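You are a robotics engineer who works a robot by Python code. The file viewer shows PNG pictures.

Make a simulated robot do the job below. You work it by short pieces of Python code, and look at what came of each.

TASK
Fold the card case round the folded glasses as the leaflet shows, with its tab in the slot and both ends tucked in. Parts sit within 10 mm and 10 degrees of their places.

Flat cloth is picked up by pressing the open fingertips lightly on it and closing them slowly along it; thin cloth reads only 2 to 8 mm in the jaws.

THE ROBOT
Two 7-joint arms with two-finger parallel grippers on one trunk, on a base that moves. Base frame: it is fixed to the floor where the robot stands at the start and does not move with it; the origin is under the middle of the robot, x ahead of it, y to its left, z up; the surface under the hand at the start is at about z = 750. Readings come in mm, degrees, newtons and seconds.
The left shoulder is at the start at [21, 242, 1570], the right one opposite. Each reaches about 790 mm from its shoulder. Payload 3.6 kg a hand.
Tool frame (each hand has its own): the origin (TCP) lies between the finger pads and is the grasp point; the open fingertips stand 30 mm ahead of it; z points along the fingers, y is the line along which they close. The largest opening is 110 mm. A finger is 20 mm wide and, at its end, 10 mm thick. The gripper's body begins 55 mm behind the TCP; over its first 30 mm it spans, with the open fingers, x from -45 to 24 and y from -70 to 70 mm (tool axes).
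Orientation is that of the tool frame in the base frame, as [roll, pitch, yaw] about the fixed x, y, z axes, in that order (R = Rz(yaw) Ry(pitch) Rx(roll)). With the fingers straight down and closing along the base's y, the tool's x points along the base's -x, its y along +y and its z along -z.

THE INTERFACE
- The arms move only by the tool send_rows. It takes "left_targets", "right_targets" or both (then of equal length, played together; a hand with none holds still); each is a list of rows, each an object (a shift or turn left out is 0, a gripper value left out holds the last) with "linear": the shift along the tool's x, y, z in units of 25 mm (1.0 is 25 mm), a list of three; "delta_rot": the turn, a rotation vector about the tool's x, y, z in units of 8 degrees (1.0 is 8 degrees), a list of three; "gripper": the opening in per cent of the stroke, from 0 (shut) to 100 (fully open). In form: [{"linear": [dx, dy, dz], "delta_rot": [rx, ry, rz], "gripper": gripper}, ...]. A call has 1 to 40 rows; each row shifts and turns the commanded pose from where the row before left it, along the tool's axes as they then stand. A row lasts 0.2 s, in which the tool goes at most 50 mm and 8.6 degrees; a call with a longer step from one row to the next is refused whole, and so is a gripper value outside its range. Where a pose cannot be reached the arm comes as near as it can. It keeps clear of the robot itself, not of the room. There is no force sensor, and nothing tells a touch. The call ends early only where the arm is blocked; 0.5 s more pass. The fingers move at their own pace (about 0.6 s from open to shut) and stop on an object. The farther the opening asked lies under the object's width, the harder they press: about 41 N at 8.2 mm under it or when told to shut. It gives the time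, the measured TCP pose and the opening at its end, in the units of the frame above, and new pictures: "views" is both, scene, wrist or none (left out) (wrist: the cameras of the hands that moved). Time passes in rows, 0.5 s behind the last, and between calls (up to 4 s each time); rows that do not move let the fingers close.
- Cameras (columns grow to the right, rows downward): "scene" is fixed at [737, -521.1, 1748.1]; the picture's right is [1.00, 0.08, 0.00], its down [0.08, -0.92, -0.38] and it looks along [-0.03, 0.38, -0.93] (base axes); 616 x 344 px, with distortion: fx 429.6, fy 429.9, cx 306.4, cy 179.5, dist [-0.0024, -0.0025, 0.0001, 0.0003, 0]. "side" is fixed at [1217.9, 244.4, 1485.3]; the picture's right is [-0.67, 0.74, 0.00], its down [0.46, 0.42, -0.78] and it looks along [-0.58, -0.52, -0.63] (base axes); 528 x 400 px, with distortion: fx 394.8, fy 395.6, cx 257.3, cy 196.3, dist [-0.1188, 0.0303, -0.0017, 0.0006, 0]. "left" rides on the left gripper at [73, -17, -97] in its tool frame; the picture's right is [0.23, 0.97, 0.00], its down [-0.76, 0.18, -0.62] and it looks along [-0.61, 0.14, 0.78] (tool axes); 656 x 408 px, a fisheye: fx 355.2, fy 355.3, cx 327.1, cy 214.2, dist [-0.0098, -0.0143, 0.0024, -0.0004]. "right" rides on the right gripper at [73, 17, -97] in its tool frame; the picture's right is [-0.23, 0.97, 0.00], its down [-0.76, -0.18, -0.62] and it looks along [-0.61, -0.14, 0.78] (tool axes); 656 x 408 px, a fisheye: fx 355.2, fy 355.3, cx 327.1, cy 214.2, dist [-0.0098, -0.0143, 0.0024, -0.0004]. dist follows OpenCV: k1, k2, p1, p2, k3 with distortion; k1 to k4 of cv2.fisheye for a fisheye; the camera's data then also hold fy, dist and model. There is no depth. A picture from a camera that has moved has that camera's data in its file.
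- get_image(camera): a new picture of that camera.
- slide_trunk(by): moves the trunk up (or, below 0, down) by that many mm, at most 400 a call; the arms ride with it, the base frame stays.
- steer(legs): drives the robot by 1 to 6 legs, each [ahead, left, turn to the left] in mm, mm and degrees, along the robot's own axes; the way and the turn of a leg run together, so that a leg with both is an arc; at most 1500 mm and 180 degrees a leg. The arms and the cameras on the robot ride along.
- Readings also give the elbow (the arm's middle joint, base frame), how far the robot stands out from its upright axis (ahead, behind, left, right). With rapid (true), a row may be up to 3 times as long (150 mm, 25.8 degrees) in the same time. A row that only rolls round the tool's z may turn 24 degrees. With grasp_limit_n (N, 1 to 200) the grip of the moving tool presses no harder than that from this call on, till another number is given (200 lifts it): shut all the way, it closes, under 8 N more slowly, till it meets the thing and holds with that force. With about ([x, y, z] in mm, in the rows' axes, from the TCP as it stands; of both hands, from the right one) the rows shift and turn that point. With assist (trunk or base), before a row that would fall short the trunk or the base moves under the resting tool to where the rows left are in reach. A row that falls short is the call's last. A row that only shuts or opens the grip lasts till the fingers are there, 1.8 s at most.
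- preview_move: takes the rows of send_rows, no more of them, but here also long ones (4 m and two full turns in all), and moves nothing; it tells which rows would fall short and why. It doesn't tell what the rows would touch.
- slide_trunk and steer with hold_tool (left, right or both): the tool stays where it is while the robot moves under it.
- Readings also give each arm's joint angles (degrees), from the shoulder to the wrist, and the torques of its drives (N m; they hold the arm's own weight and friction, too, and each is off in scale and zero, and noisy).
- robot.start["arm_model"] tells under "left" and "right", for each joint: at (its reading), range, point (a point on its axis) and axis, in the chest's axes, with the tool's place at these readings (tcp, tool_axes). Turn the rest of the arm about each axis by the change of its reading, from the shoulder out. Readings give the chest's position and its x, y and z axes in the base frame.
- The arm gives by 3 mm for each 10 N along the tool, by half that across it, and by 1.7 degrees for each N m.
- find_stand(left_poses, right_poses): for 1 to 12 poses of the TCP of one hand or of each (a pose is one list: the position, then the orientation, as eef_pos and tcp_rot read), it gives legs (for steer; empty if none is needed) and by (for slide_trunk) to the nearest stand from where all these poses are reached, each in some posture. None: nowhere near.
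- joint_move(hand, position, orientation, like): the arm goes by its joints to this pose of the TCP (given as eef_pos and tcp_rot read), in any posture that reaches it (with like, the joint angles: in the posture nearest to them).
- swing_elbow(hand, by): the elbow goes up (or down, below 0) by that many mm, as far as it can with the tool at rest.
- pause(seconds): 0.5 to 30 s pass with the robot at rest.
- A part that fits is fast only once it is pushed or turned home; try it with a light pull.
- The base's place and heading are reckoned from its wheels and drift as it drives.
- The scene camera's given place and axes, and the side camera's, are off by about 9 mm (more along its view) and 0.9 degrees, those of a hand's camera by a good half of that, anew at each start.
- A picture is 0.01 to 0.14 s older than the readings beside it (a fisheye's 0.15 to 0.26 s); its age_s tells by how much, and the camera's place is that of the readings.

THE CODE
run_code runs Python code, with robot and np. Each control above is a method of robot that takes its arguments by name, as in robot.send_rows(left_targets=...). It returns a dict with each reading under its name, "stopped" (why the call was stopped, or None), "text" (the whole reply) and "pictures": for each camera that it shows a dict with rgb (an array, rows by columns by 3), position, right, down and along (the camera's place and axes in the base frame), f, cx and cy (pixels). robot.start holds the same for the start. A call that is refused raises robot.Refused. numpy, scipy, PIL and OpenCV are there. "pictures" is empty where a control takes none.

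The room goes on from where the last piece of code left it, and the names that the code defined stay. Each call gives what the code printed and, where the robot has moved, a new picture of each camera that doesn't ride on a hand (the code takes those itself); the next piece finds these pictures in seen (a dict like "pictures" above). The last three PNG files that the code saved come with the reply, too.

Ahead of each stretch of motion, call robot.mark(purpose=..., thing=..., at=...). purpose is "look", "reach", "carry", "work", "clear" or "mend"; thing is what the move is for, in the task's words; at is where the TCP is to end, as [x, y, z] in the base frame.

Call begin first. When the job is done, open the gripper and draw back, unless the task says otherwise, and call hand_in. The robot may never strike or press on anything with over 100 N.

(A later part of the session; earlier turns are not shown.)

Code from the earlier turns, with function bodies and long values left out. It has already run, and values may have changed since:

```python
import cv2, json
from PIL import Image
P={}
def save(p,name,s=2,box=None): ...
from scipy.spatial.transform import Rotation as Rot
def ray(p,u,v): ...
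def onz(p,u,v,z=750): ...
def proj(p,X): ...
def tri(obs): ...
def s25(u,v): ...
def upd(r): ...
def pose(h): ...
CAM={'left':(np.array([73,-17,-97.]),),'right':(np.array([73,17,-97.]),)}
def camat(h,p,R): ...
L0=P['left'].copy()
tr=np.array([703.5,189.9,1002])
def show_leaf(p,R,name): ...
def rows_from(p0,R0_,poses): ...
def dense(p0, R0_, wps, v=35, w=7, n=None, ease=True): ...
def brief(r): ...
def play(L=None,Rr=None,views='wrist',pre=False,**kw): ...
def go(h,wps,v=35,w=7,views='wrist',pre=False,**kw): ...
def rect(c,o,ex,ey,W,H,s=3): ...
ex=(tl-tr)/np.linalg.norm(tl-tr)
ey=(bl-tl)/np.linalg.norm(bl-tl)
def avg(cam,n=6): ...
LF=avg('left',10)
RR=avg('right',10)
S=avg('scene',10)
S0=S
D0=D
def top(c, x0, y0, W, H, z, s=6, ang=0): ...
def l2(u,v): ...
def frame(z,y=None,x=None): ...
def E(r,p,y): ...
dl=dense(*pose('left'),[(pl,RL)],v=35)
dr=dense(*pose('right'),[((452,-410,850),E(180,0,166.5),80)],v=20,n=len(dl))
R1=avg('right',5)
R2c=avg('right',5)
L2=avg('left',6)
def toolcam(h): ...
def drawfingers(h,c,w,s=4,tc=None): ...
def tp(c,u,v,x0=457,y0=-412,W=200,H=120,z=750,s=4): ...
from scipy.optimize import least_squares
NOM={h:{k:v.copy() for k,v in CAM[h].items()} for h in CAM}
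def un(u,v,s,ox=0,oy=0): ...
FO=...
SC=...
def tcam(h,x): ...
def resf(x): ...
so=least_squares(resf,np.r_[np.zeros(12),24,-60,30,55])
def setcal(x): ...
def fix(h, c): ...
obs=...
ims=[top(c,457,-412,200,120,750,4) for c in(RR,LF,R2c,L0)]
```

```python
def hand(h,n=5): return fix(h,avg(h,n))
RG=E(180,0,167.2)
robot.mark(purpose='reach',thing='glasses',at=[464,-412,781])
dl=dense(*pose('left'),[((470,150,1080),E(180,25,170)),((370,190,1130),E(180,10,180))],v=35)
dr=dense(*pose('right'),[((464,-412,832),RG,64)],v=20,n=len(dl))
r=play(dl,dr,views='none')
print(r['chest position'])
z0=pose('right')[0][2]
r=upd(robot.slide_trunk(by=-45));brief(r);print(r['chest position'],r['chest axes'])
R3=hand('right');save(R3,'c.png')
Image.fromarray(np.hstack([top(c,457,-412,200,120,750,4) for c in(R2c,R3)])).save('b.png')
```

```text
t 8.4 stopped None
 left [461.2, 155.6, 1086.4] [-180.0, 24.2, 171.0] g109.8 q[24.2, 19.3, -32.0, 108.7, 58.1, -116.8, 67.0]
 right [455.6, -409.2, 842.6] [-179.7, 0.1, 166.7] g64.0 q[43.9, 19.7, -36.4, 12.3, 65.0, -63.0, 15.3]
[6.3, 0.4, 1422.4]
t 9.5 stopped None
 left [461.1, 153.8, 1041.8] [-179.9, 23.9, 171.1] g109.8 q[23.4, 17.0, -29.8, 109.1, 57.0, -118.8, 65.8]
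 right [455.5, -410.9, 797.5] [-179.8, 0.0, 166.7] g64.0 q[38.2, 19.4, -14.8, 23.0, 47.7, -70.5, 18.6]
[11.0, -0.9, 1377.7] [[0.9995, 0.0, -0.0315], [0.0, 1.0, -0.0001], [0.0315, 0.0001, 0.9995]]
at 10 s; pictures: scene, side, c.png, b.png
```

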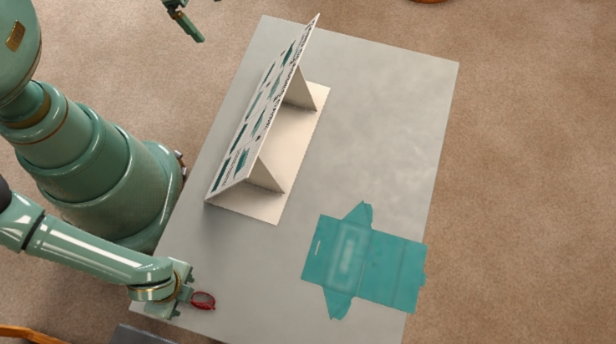

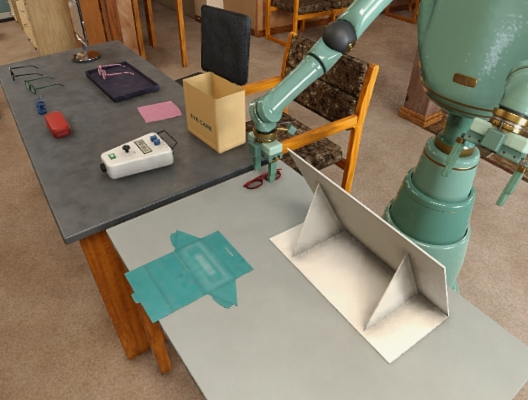

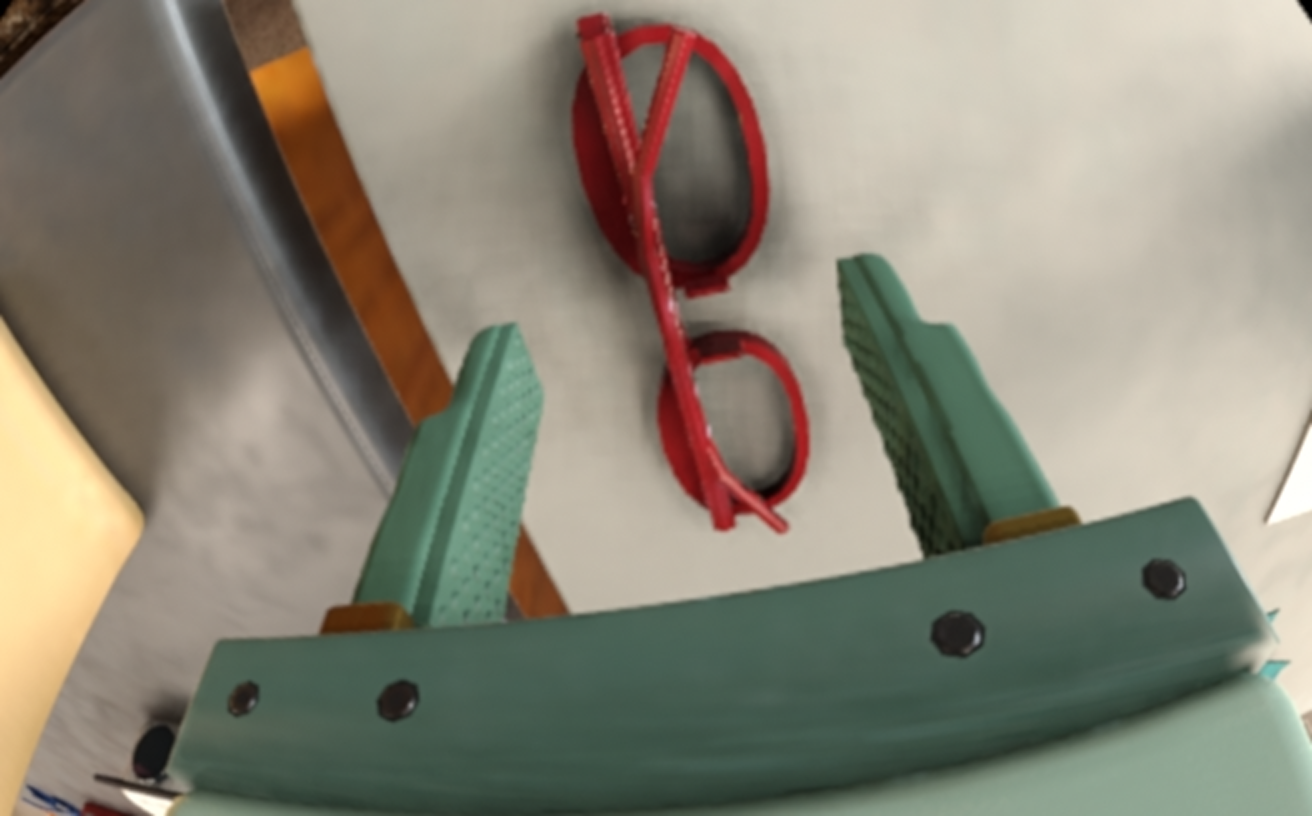

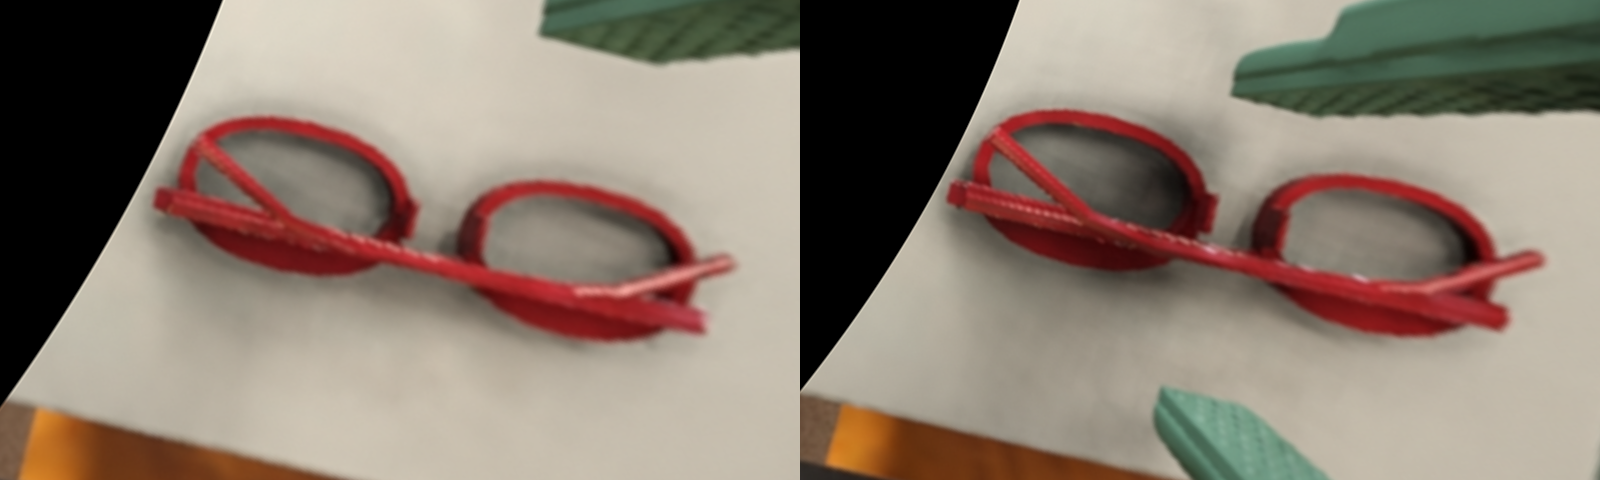

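```python
_play=play
def play(L=None,Rr=None,views='none',pre=False,**kw):
    r=_play(L,Rr,views,pre,**kw)
    if not pre:
        for h,x in(('left',L),('right',Rr)):
            if x:
                p,R=pose(h);e=p-x[-1][0];a=(R*x[-1][1].inv()).as_rotvec(degrees=True)
                print('  err',h,e,a)
                if np.linalg.norm(e)>4 and not r['stopped']: print(r['text'])
    return r
def go(h,wps,v=35,w=7,views='none',pre=False,**kw):
    d=dense(*pose(h),wps,v,w)
    return play(d if h=='left' else None,d if h=='right' else None,views,pre,**kw)
r=upd(robot.slide_trunk(by=-80,hold_tool='both'));brief(r);print(r['chest position'],r['chest axes'])
r=go('right',[((464.5,-411.5,788),RG),((464.5,-411.5,779),RG)],v=6)
print(r['right_joint torques'])
R4=hand('right');save(R4,'c.png')
Image.fromarray(np.hstack([top(c,457,-412,200,120,750,4) for c in(R3,R4)])).save('b.png')
```

```text
t 11.4 stopped None
 left [461.5, 153.4, 1042.2] [-179.9, 23.9, 171.1] g109.8 q[29.7, 11.7, -23.9, 118.2, 77.2, -148.9, 83.5]
 right [455.0, -410.2, 797.1] [-179.8, 0.0, 166.7] g64.0 q[24.9, 24.0, -5.1, 63.2, 56.0, -102.1, 38.6]
[24.5, -0.2, 1298.8] [[0.9978, 0.0, -0.0663], [0.0, 1.0, 0.0001], [0.0663, -0.0001, 0.9978]]
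t 12.6 stopped None
 left [461.4, 153.7, 1041.7] [-179.9, 23.9, 171.1] g109.8 q[29.6, 11.7, -23.9, 118.2, 77.1, -148.9, 83.4]
 right [464.6, -410.1, 780.4] [-180.0, 0.0, 167.3] g63.9 q[28.6, 23.2, -7.1, 54.8, 53.2, -95.6, 33.8]
  err right [0.1 1.4 1.4] [-0.   0.   0.1]
[12.03, 6.26, 2.53, 4.07, -0.06, 0.05, -0.19]
at 13 s; pictures: scene, side, c.png, b.png
```

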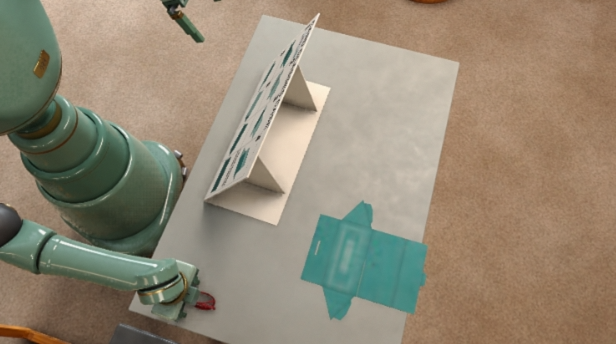

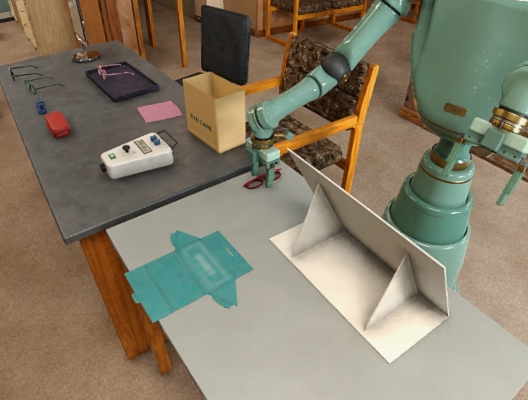

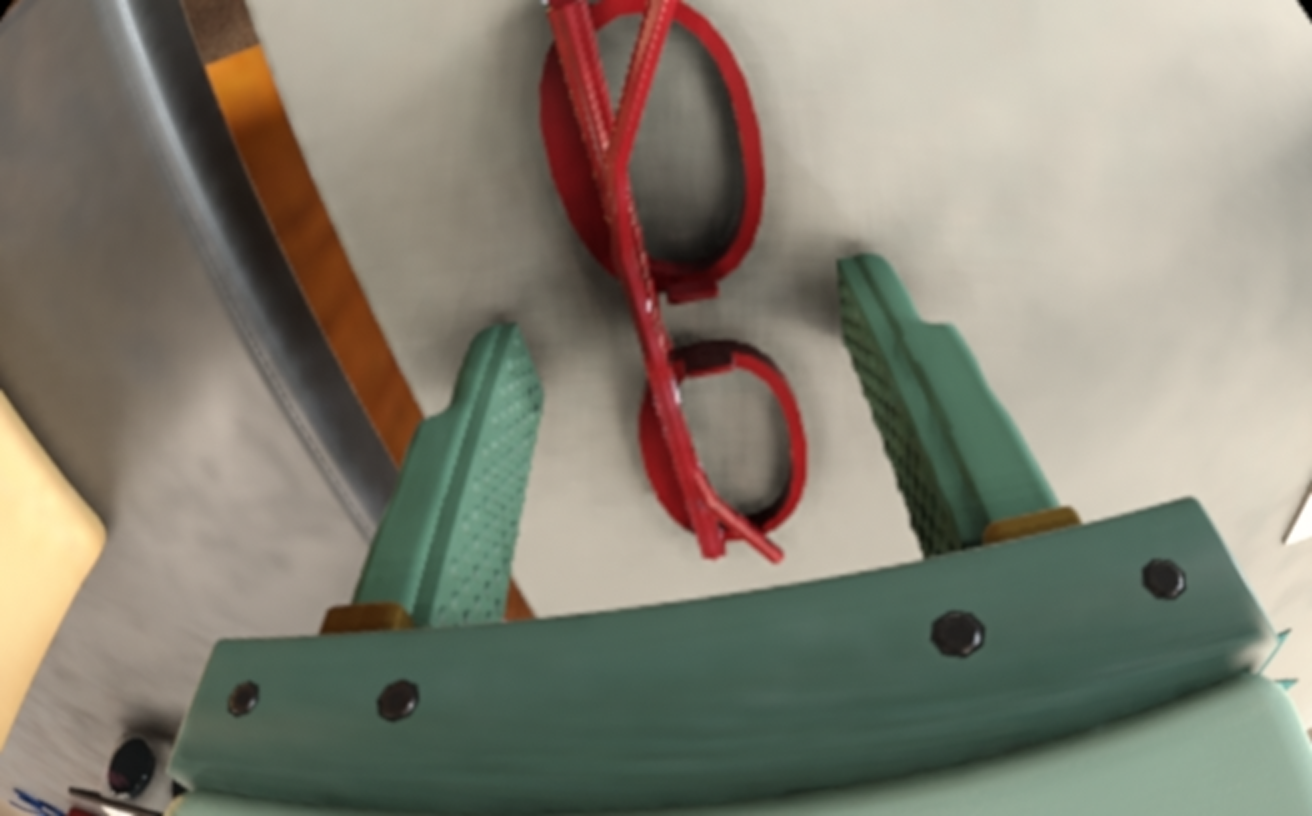

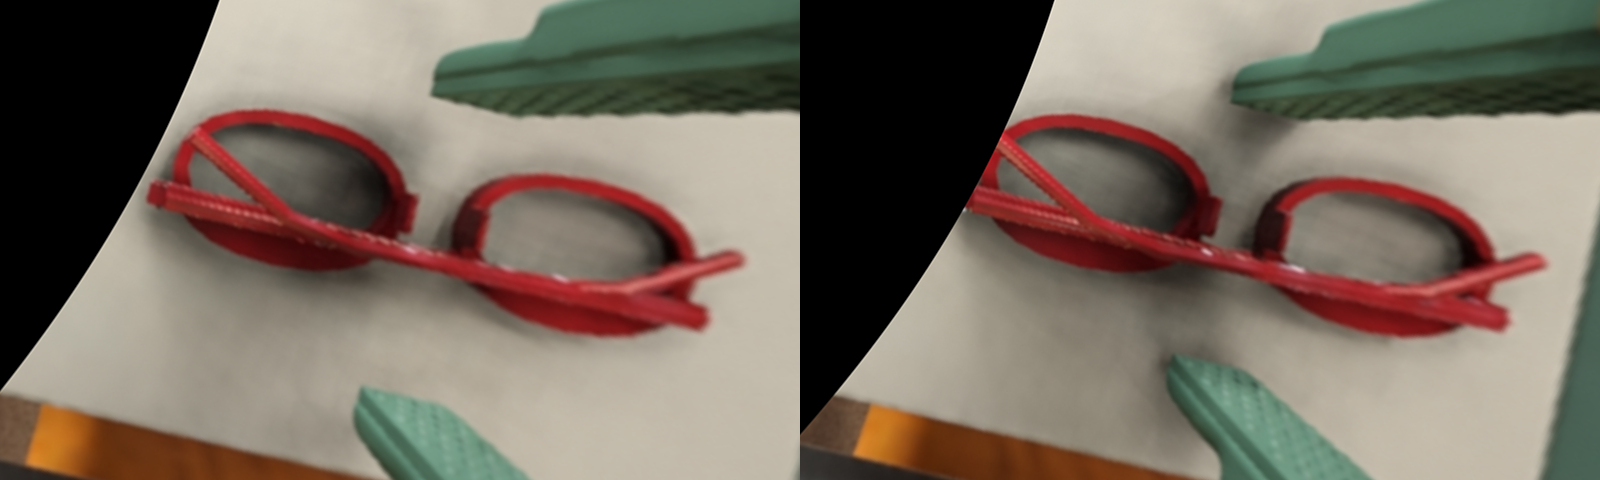

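```python
def grip(h,w,n=1,**kw):
    rows=[{'gripper':float(np.clip(w/1.1,0,100))}]+[{} for i in range(n-1)]
    r=upd(robot.send_rows(**{h+'_targets':rows},**kw));brief(r);return r
r=grip('right',0,grasp_limit_n=10)
R5=hand('right');save(R5,'c.png')
```

```text
t 15.9 stopped None
 left [460.8, 154.5, 1041.6] [-179.9, 23.9, 171.1] g109.8 q[29.6, 11.7, -23.9, 118.2, 77.1, -148.8, 83.4]
 right [464.5, -410.1, 780.4] [-180.0, 0.0, 167.4] g18.9 q[28.5, 23.2, -7.1, 54.9, 53.3, -95.6, 33.7]
at 16 s; pictures: scene, side, c.png
```

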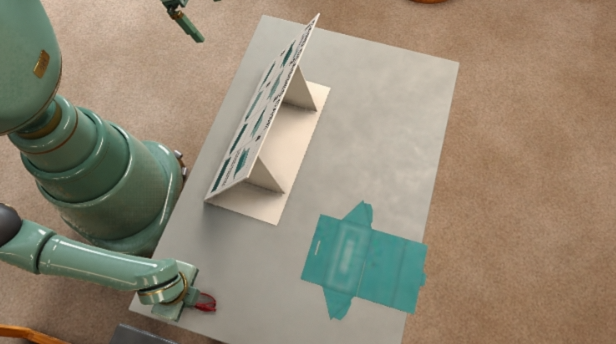

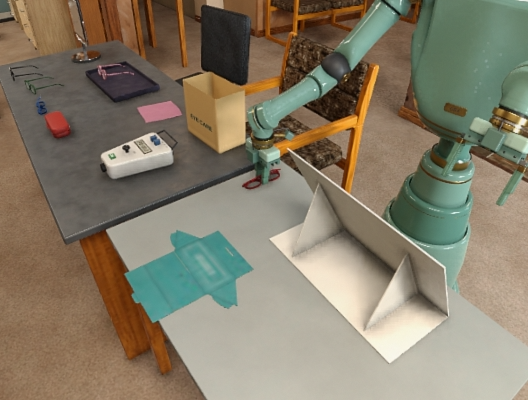

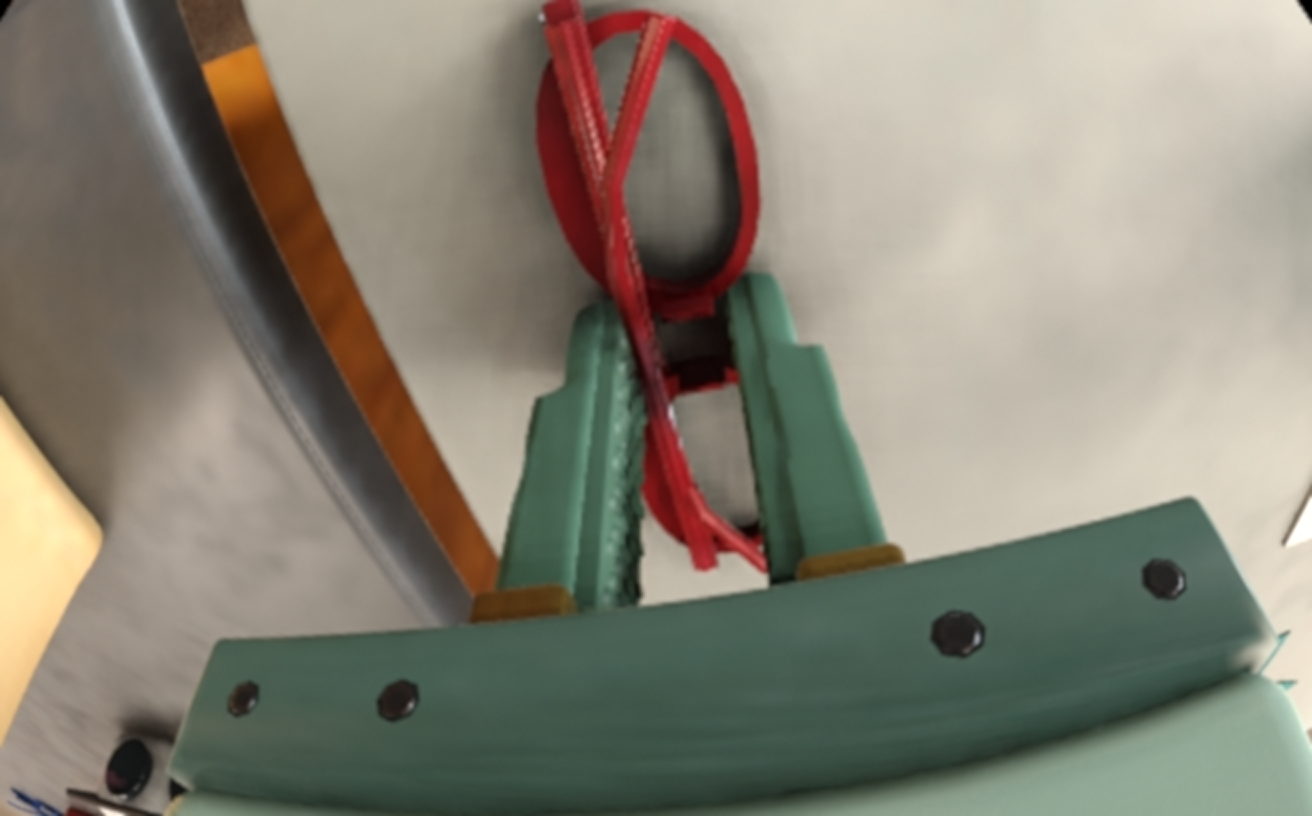

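```python
robot.mark(purpose='carry',thing='glasses',at=[806,-290,781])
dr=dense(*pose('right'),[((464,-410,800),RG,None,12),((455,-395,860),RG),((390,-250,950),E(180,0,190))],v=35)
dl=dense(*pose('left'),[((390,230,960),E(180,5,175))],n=len(dr))
play(dl,dr,pre=True)
r=play(dl,dr);print(r['stands out'])
R6=hand('right');save(R6,'c.png')
ims=[top(c,700,500,2600,2600,0,.3,0) for c in(S0,D0,L0,hand('left'))]
th=np.radians(-12.3);U=np.array([np.cos(th),np.sin(th),0]);V=np.array([-np.sin(th),np.cos(th),0]);Z=np.array([0,0,1.])
path=[(0,0),(0,505),(125,807),(427,932),(1020,932),(1322,807),(1447,505),(1447,-120)]
for im in ims:
    for u,v in path:
        q=u*U+v*V;cv2.circle(im,(int((q[0]-700+1300)*.3),int((500+1300-q[1])*.3)),90,(0,0,255),1)
Image.fromarray(np.vstack([np.hstack(ims[:2]),np.hstack(ims[2:])])).save('b.png')
```

```text
every row is in reach
t 18.5 stopped None
 left [390.3, 228.6, 961.4] [179.9, 5.3, 174.7] g109.8 q[25.3, 35.1, -31.7, 118.0, 94.5, -139.4, 91.8]
 right [390.9, -251.6, 951.1] [179.9, 0.1, -170.0] g0.1 q[24.3, 34.3, -27.8, 113.1, 100.3, -144.7, 85.8]
  err left [ 0.3 -1.4  1.4] [ 0.1 -0.3 -0.3]
  err right [ 0.9 -1.6  1.1] [ 0.1 -0.1  0. ]
[442.0, 270.0, 483.0, 482.0]
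at 19 s; pictures: scene, side, c.png, b.png
```

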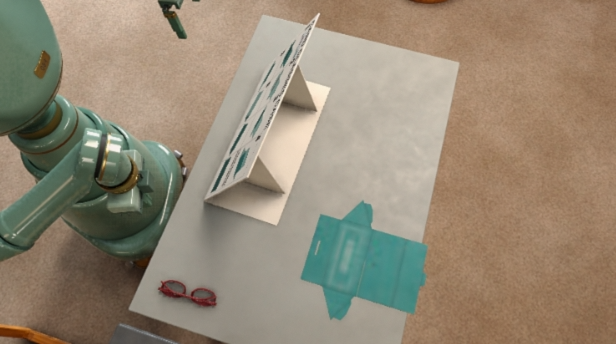

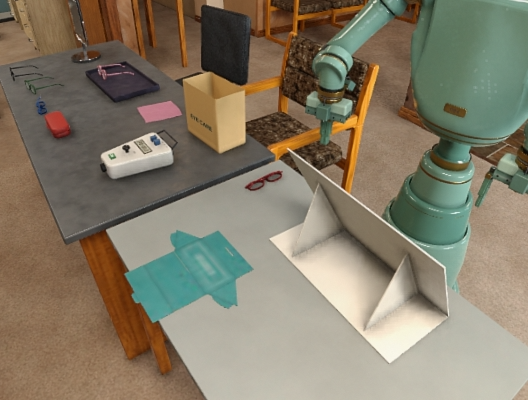

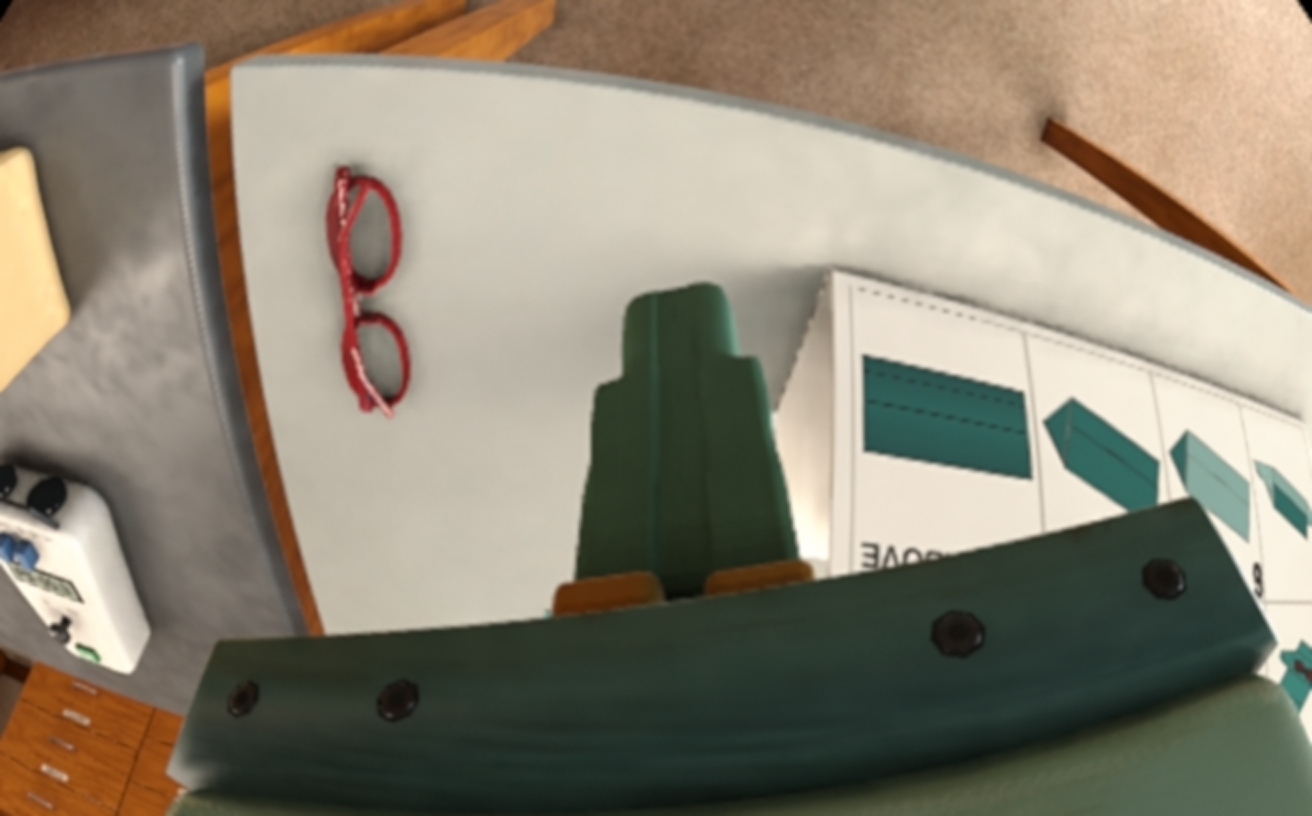

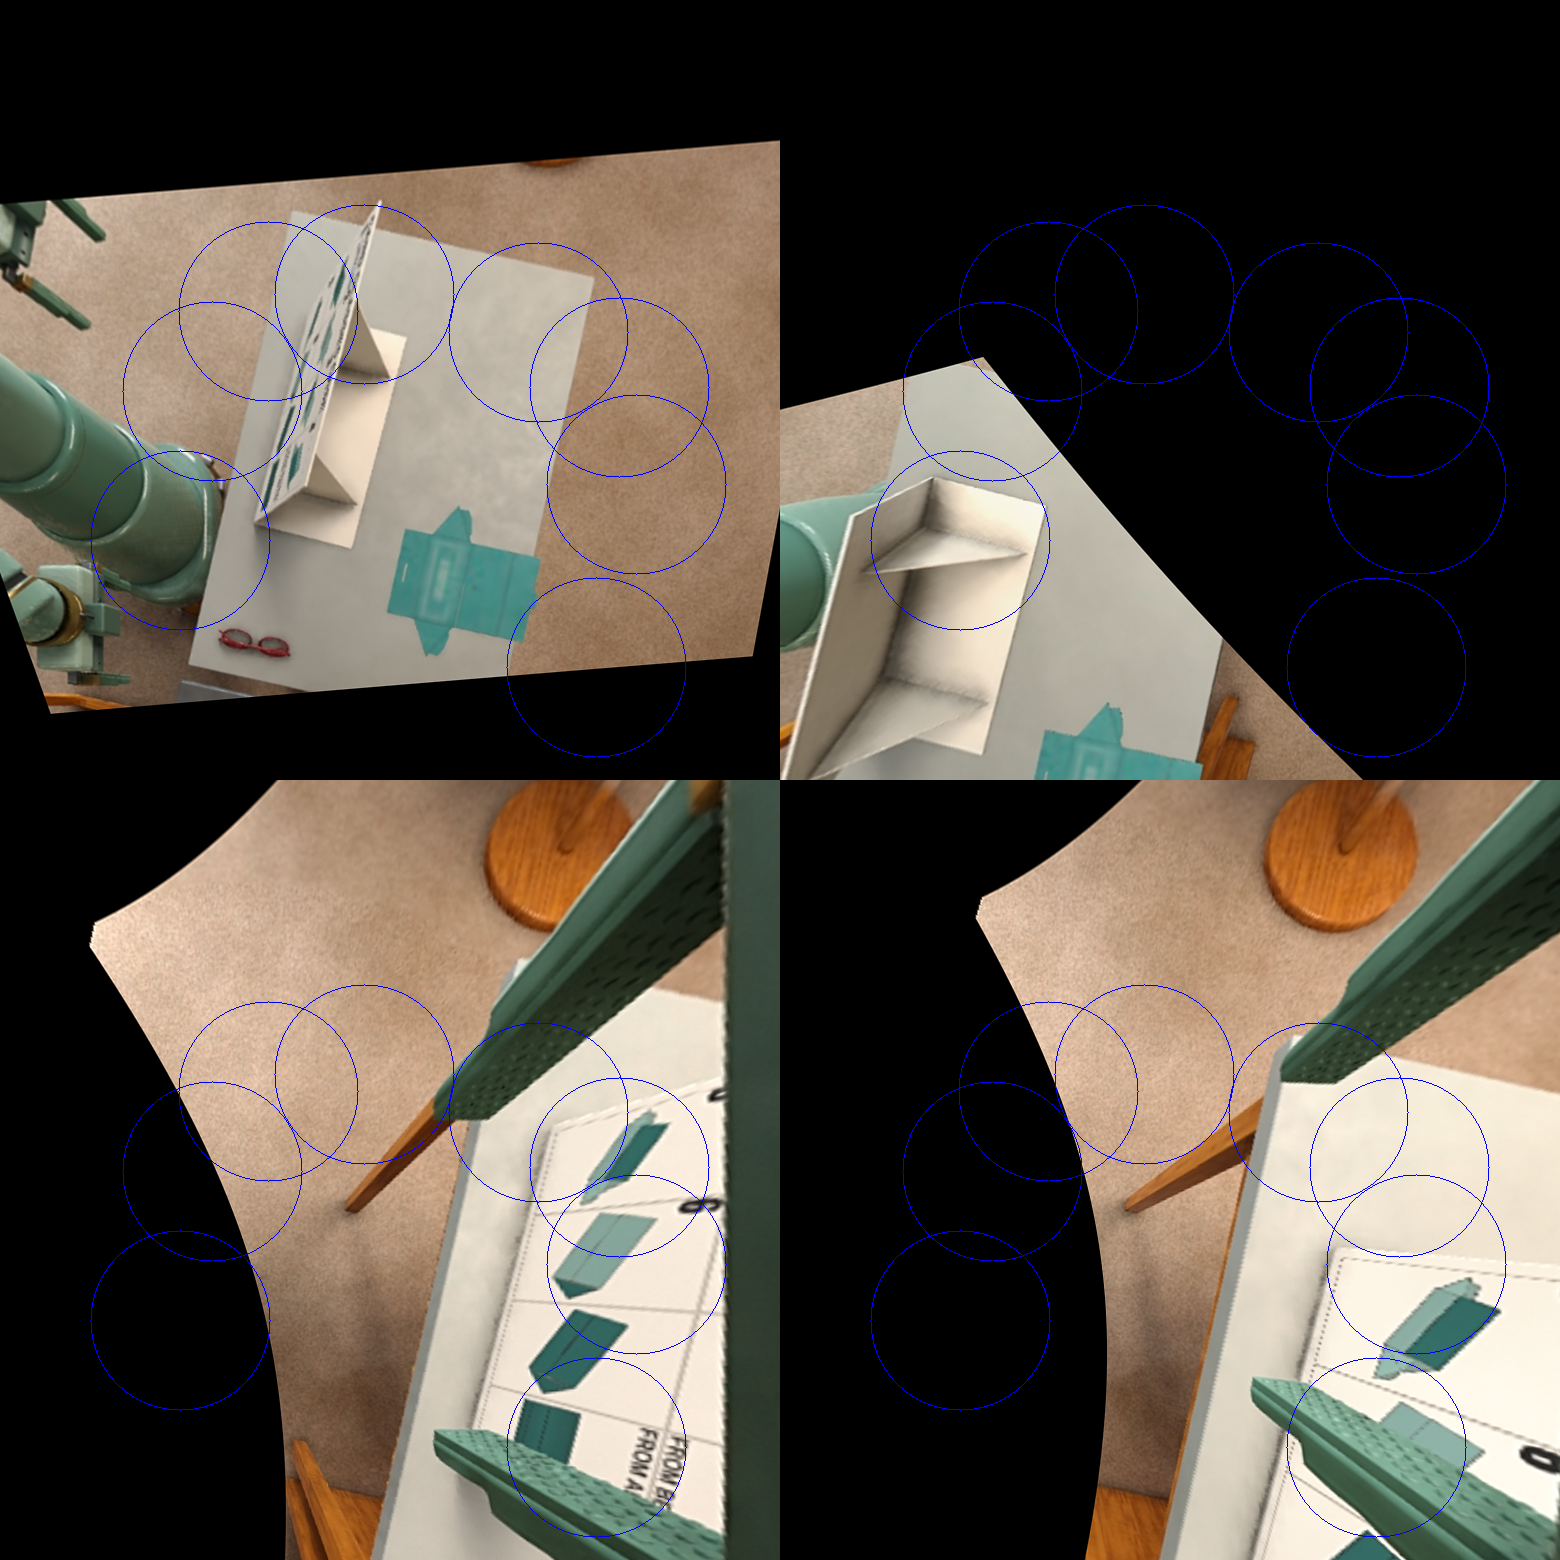

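```python
print('corner',tri([(RR,*un(624,8,2)),(R6,*un(232,68,2)),(L0,*un(42,114,2))]),tri([(RR,*un(624,8,2)),(R6,*un(232,68,2))]))
print('leaflet corner',tri([(RR,*un(1057,147,2)),(R6,*un(833,268,2)),(R2c,*un(1288,33,2))]),tri([(RR,*un(1057,147,2)),(R6,*un(833,268,2)),(R2c,*un(1288,33,2)),(LF,*l2(951,750))]))
print('leaflet back corner',tri([(R2c,*un(1208,454,2)),(R3,*un(1266,524,2)),(R4,*un(1284,544,2))]))
for z in(742,746,750):
    print(z,[ (onz(c,*un(u,v,2),z)@V).round(1) for c,u,v in[(RR,628,400),(R6,262,400),(R2c,500,300),(R3,400,290),(R4,370,340),(L0,38,350)]])
Image.fromarray(np.hstack([top(c,457,-412,200,120,750,4) for c in(R4,R6)])).save('b.png')
Image.fromarray(np.vstack([np.hstack([top(c,420,-440,240,120,746,2.2,-12.3) for c in cs]) for cs in((RR,R1,R2c),(R3,R4,R6))])).save('a.png')
```

```text
corner (array([ 336.9, -446.7,  744.9]), [0.8, 1.3, 1.1]) (array([ 336.4, -446.2,  748. ]), [0.6, 0.6])
leaflet corner (array([ 464.7, -176.5,  748.3]), [2.6, 1.1, 1.9]) (array([ 463.5, -179.4,  753.6]), [2.3, 1.4, 3.6, 3.0])
leaflet back corner (array([ 655.4, -223.5,  746.7]), [0.9, 1.6, 0.9])
742 [np.float64(-370.7), np.float64(-374.3), np.float64(-367.3), np.float64(-371.1), np.float64(-372.2), np.float64(-378.8)]
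746 [np.float64(-370.4), np.float64(-371.7), np.float64(-365.7), np.float64(-368.9), np.float64(-369.7), np.float64(-374.8)]
750 [np.float64(-370.2), np.float64(-369.2), np.float64(-364.2), np.float64(-366.8), np.float64(-367.2), np.float64(-370.8)]
at 19 s; pictures: b.png, a.png
```

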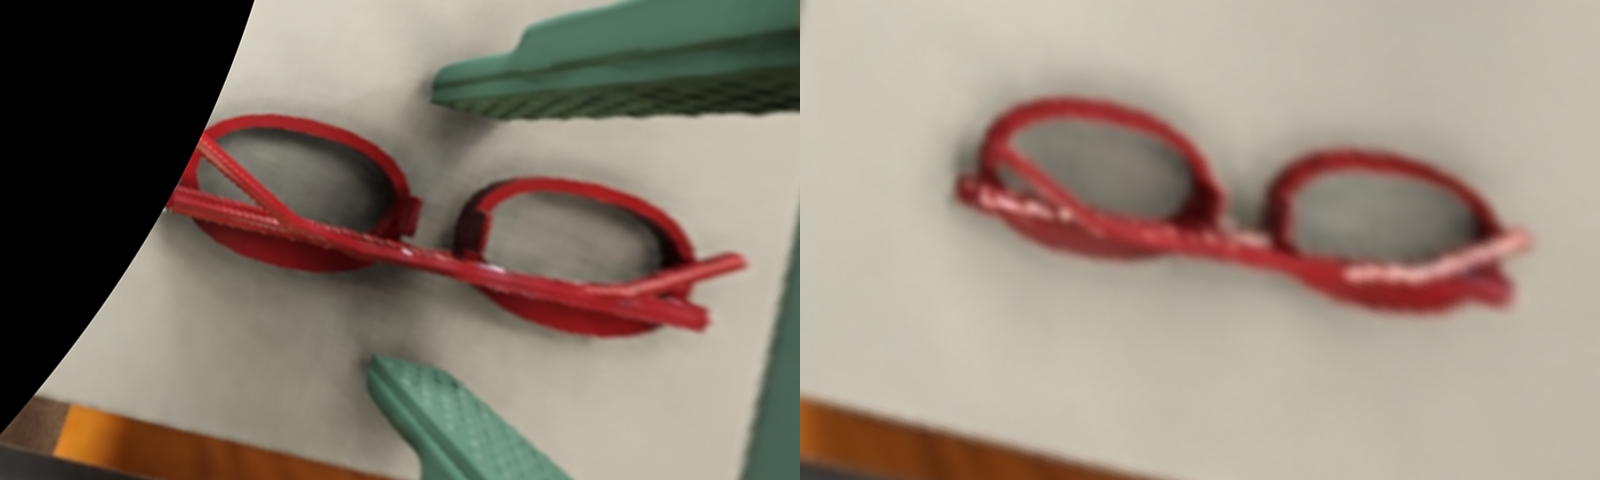

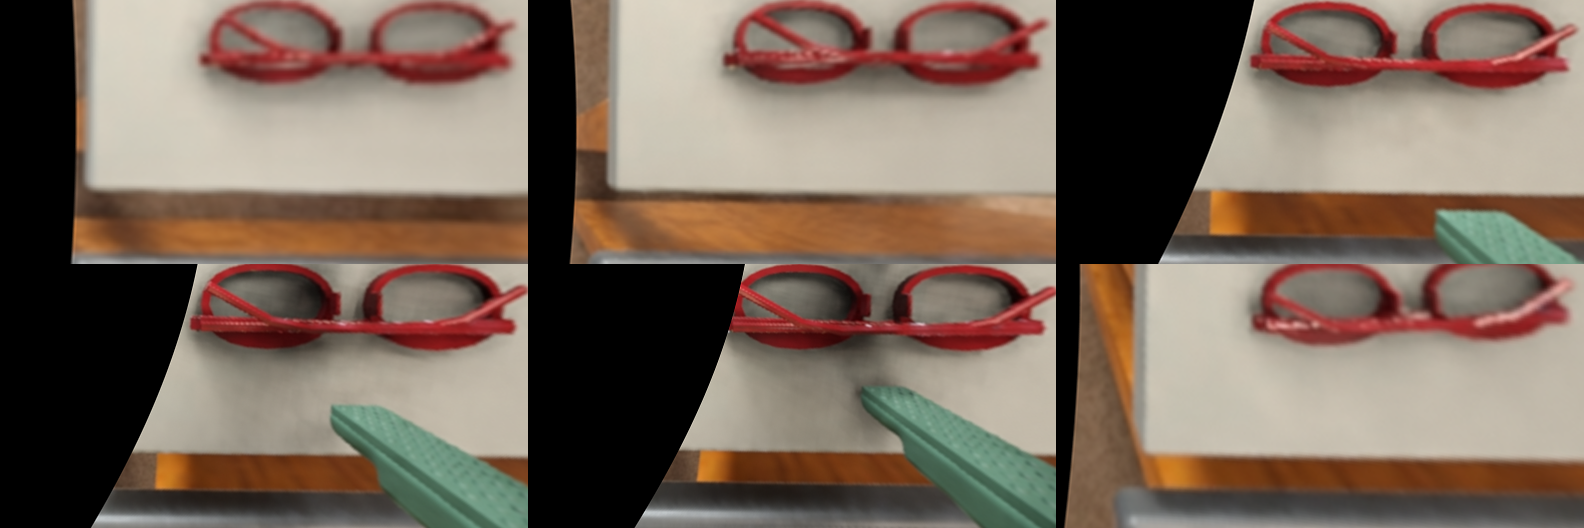

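```python
RG=E(180,0,169)
robot.mark(purpose='mend',thing='glasses',at=[435,-397,778])
r=go('right',[((425,-380,860),RG,64),((434,-397,815),RG,64,25)],v=38)
R7=hand('right');save(R7,'c.png')
Image.fromarray(np.hstack([top(c,457,-412,200,120,752,4) for c in(R6,R7)])).save('b.png')
```

```text
t 20.6 stopped None
 left [390.4, 228.5, 961.6] [179.8, 5.3, 174.7] g109.8 q[25.4, 35.1, -31.8, 118.1, 94.6, -139.5, 92.0]
 right [433.8, -396.0, 813.8] [179.9, -0.1, 168.8] g64.0 q[20.4, 32.7, -15.6, 75.6, 67.9, -103.9, 48.7]
  err right [-0.2  1.  -1.2] [ 0.1  0.1 -0.2]
at 21 s; pictures: scene, side, c.png, b.png
```

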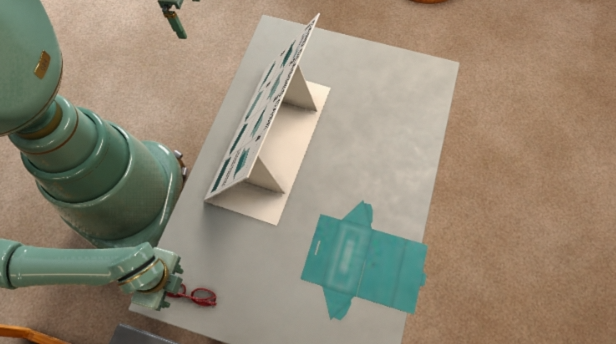

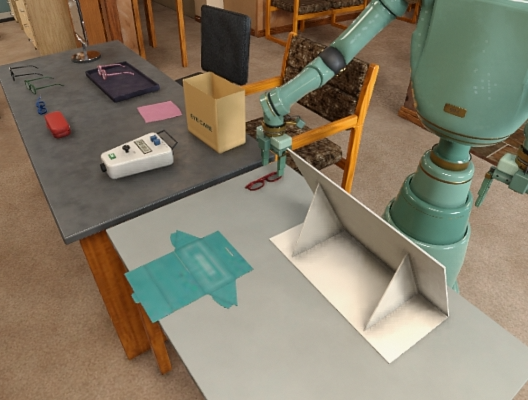

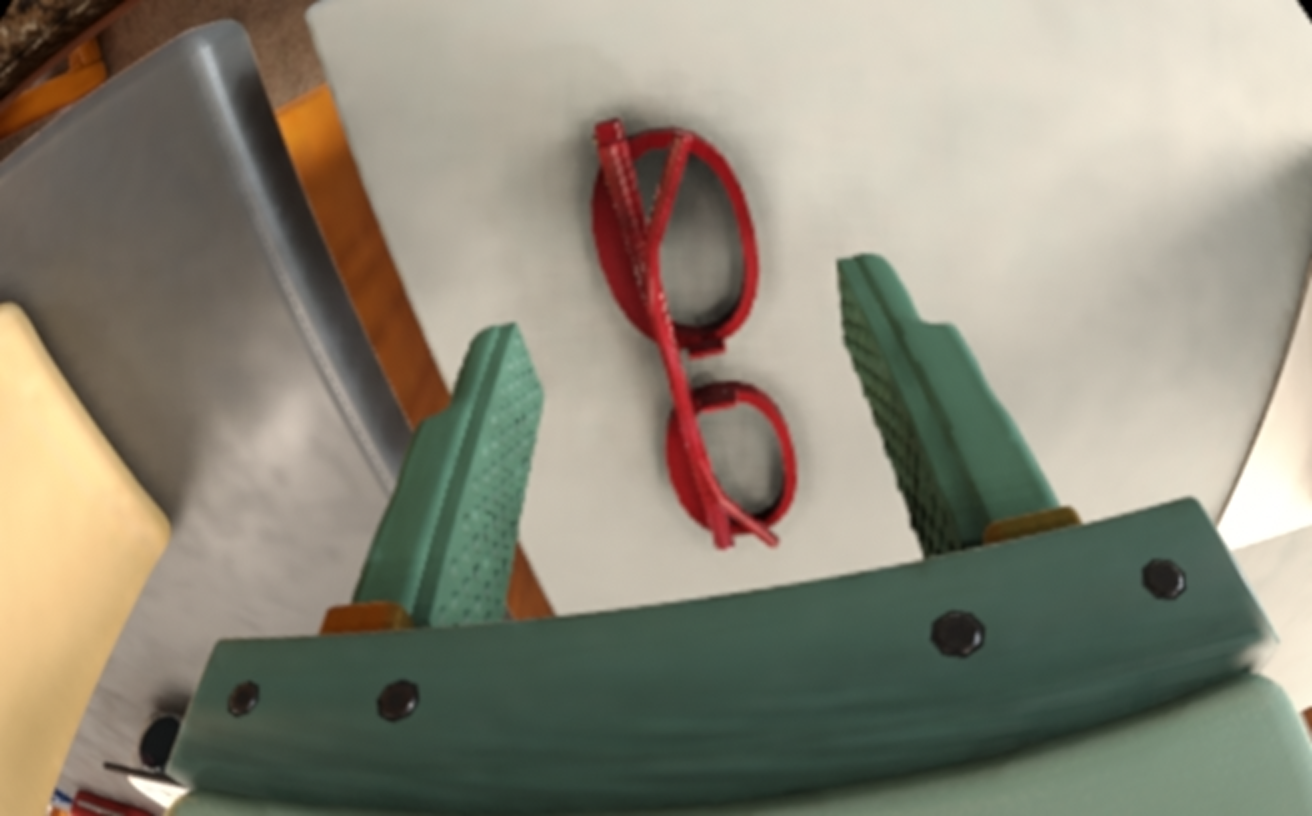

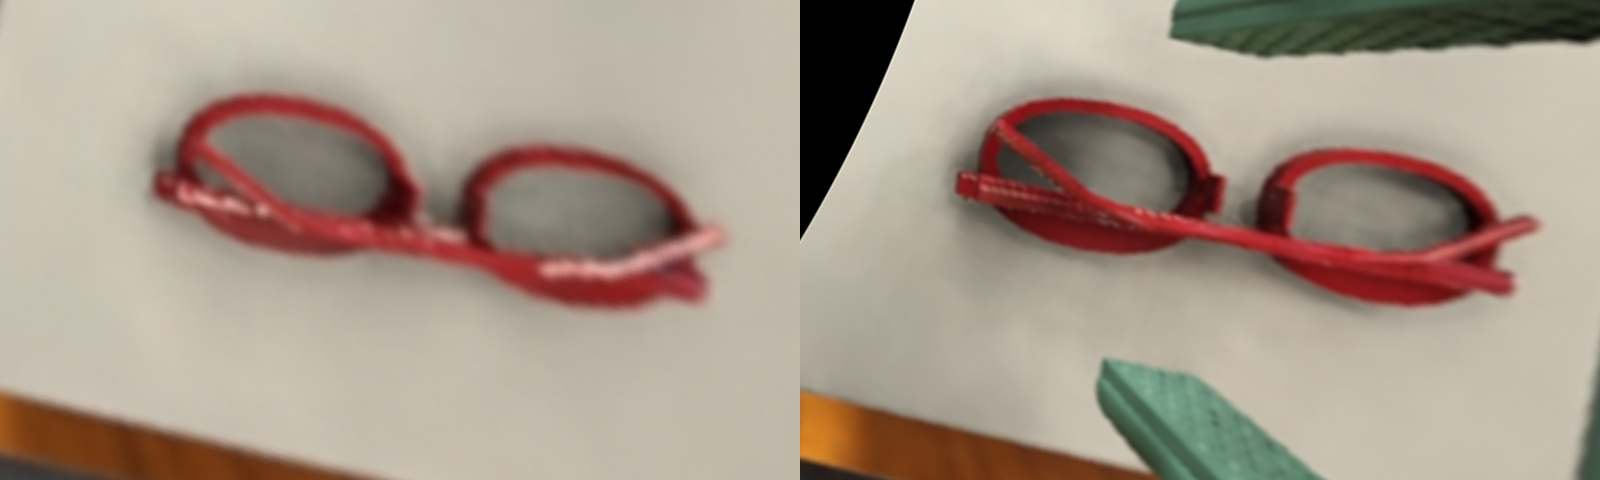

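```python
RG=E(180,0,169.8)
r=go('right',[((433,-396.3,790),RG,60,15),((433,-396.3,781),RG,60,6)])
print(r['right_joint torques'])
for i in range(4):
    z0=pose('right')[0][2]
    r=upd(robot.send_rows(right_targets=[{'linear':[0,0,2/25]}]))
    print(r['right_eef_pos'],r['right_tcp_rot'],r['right_joint angles'],r['right_joint torques'])
    if z0-r['right_eef_pos'][2]<0.9: break
```

```text
t 22.3 stopped None
 left [390.3, 228.4, 961.6] [179.8, 5.3, 174.7] g109.8 q[25.4, 35.1, -31.8, 118.1, 94.6, -139.5, 92.0]
 right [432.1, -397.2, 780.6] [179.9, -0.2, 169.6] g64.0 q[21.2, 30.9, -17.2, 68.4, 63.5, -96.3, 42.1]
  err right [-0.9 -0.9 -0.4] [ 0.1  0.2 -0.2]
[11.08, 6.08, 3.43, 3.95, 0.01, 0.18, -0.19]
[431.8, -397.5, 781.0] [179.9, -0.1, 169.6] [21.2, 30.8, -17.2, 68.3, 63.4, -96.0, 42.1] [9.65, 5.57, 2.88, 2.87, -0.14, 0.08, -0.18]
at 23 s; pictures: scene, side
```

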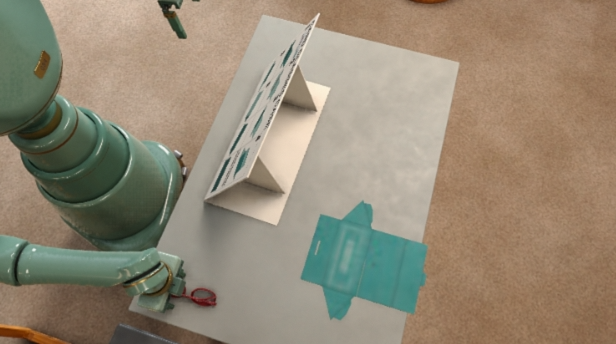

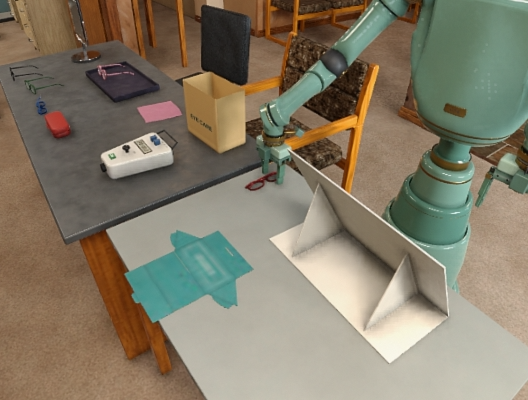

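```python
r=grip('right',0,grasp_limit_n=20);print(r['right_joint torques'])
R8=hand('right')
robot.mark(purpose='carry',thing='glasses',at=[806,-260,782])
r=go('right',[((432,-396,815),RG)],v=10)
R9=hand('right');Image.fromarray(np.hstack([R8['rgb'],R9['rgb']])).save('c.png')
save(avg('side'),'d.png',8,(220,130,320,210))
```

```text
t 24.7 stopped None
 left [390.2, 228.8, 961.6] [179.9, 5.3, 174.7] g109.8 q[25.4, 35.1, -31.8, 118.1, 94.6, -139.5, 92.0]
 right [432.0, -397.6, 781.0] [179.9, -0.1, 169.6] g36.7 q[21.2, 30.8, -17.2, 68.4, 63.4, -96.0, 42.1]
[7.46, 6.04, 2.69, 2.81, 0.0, -0.02, -0.15]
t 26.1 stopped None
 left [390.5, 228.4, 961.6] [179.8, 5.3, 174.7] g109.8 q[25.4, 35.1, -31.8, 118.1, 94.6, -139.6, 92.0]
 right [432.2, -396.5, 811.1] [-180.0, 0.0, 170.2] g36.9 q[20.3, 32.8, -15.9, 75.6, 67.7, -103.5, 47.3]
  err right [ 0.2 -0.5 -3.9] [-0.   0.   0.4]
at 26 s; pictures: scene, side, c.png, d.png
```

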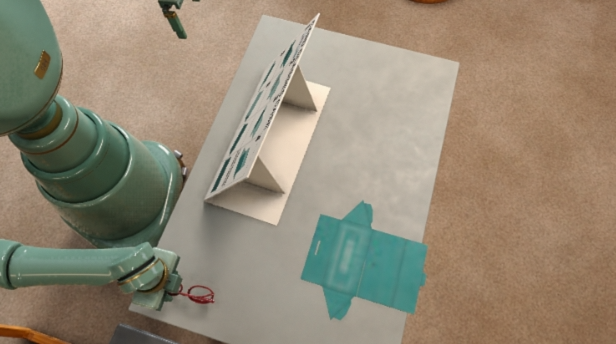

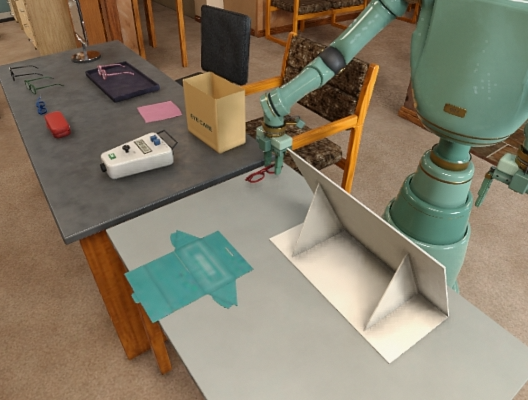

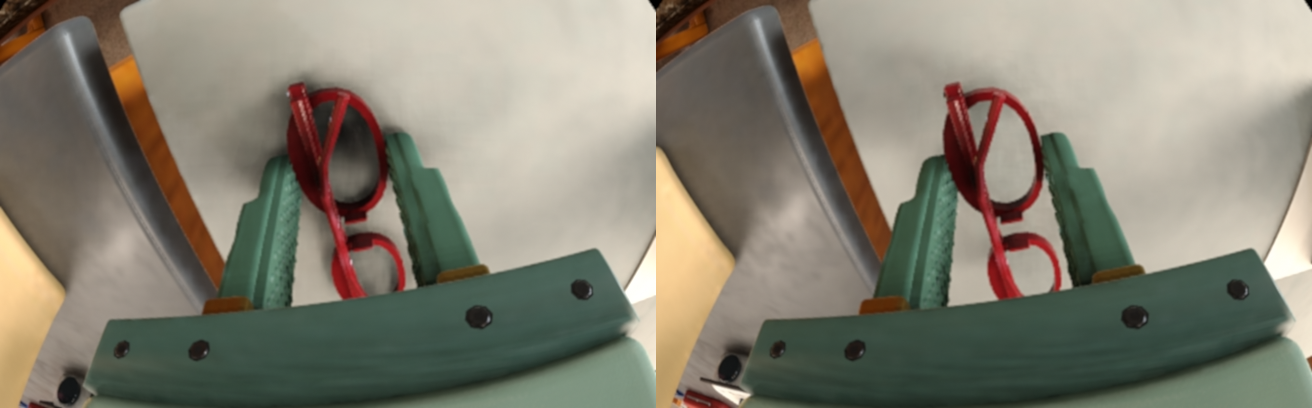

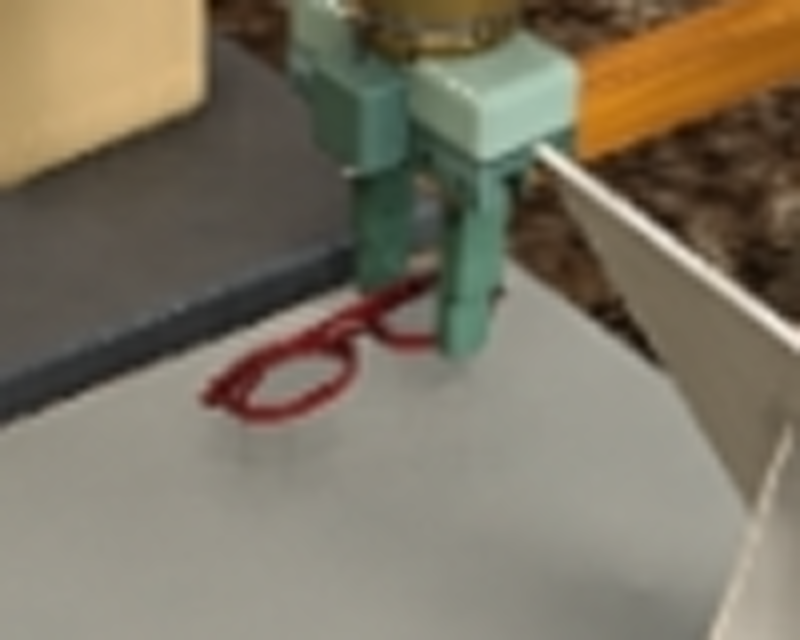

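```python
CMD={}
def sync(*hs):
    for h in hs or('left','right'): CMD[h]=pose(h)
sync()
def play(L=None,Rr=None,views='none',pre=False,quiet=False,**kw):
    n=max(len(L or []),len(Rr or []))
    for a in range(0,n,40):
        args={};ends={}
        for h,x in(('left',L),('right',Rr)):
            if x:
                x=(list(x)+[x[-1]]*(n-len(x)))[a:a+40];args[h+'_targets']=rows_from(*CMD[h],x);ends[h]=(np.array(x[-1][0],float),x[-1][1])
        if pre:
            r=robot.preview_move(**args);print('PRE:',r['text']);return r
        r=upd(robot.send_rows(views=views,**args,**kw));CMD.update(ends)
        extra=[l for l in r['text'].split('\n') if not l.startswith(('t:','left_','right_','trunk travel','robot x','stands out','chest ','left joints','right joints'))]
        bad=False
        for h in ends:
            p,R=pose(h);e=p-ends[h][0];an=(R*ends[h][1].inv()).as_rotvec(degrees=True)
            if not quiet: print('t%.1f'%r['t'],h,p,r[h+'_tcp_rot'],'g',r[h+'_gripper_width'],'err',e,an,'\n    q',r[h+'_joint angles'],'tq',r[h+'_joint torques'])
            if np.linalg.norm(e)>8: bad=True
        if extra: print('NOTE',extra)
        if r['stopped'] or bad: print('STOP',r['stopped']);r['bad']=True;break
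    return r
def go(h,wps,v=35,w=7,views='none',pre=False,**kw):
    d=dense(*CMD[h],wps,v,w)
    return play(d if h=='left' else None,d if h=='right' else None,views,pre,**kw)
def go2(wl,wr,v=35,w=7,pre=False,**kw):
    a=dense(*CMD['left'],wl,v,w);b=dense(*CMD['right'],wr,v,w);n=max(len(a),len(b))
    return play(dense(*CMD['left'],wl,v,w,n=n),dense(*CMD['right'],wr,v,w,n=n),pre=pre,**kw)
r=go('right',[((440,-300,900),E(180,0,190)),((440,-230,920),E(180,0,205))],v=28,w=5)
R10=hand('right');Image.fromarray(np.hstack([R9['rgb'],R10['rgb']])).save('c.png');print(r['stands out'],r['robot x, y, heading'])
```

```text
t28.3 right [ 439.3 -228.8  919.9] [-179.6, 0.0, -155.1] g 36.9 err [-0.7  1.2 -0.1] [-0.4 -0.2 -0.1] 
    q [29.6, 25.9, -30.1, 98.5, 87.1, -136.9, 59.0] tq [12.59, 3.11, 4.25, 4.28, 0.01, 0.07, -0.16]
[488.0, 270.0, 484.0, 440.0] [4.8, 3.0, 0.1]
at 28 s; pictures: scene, side, c.png
```

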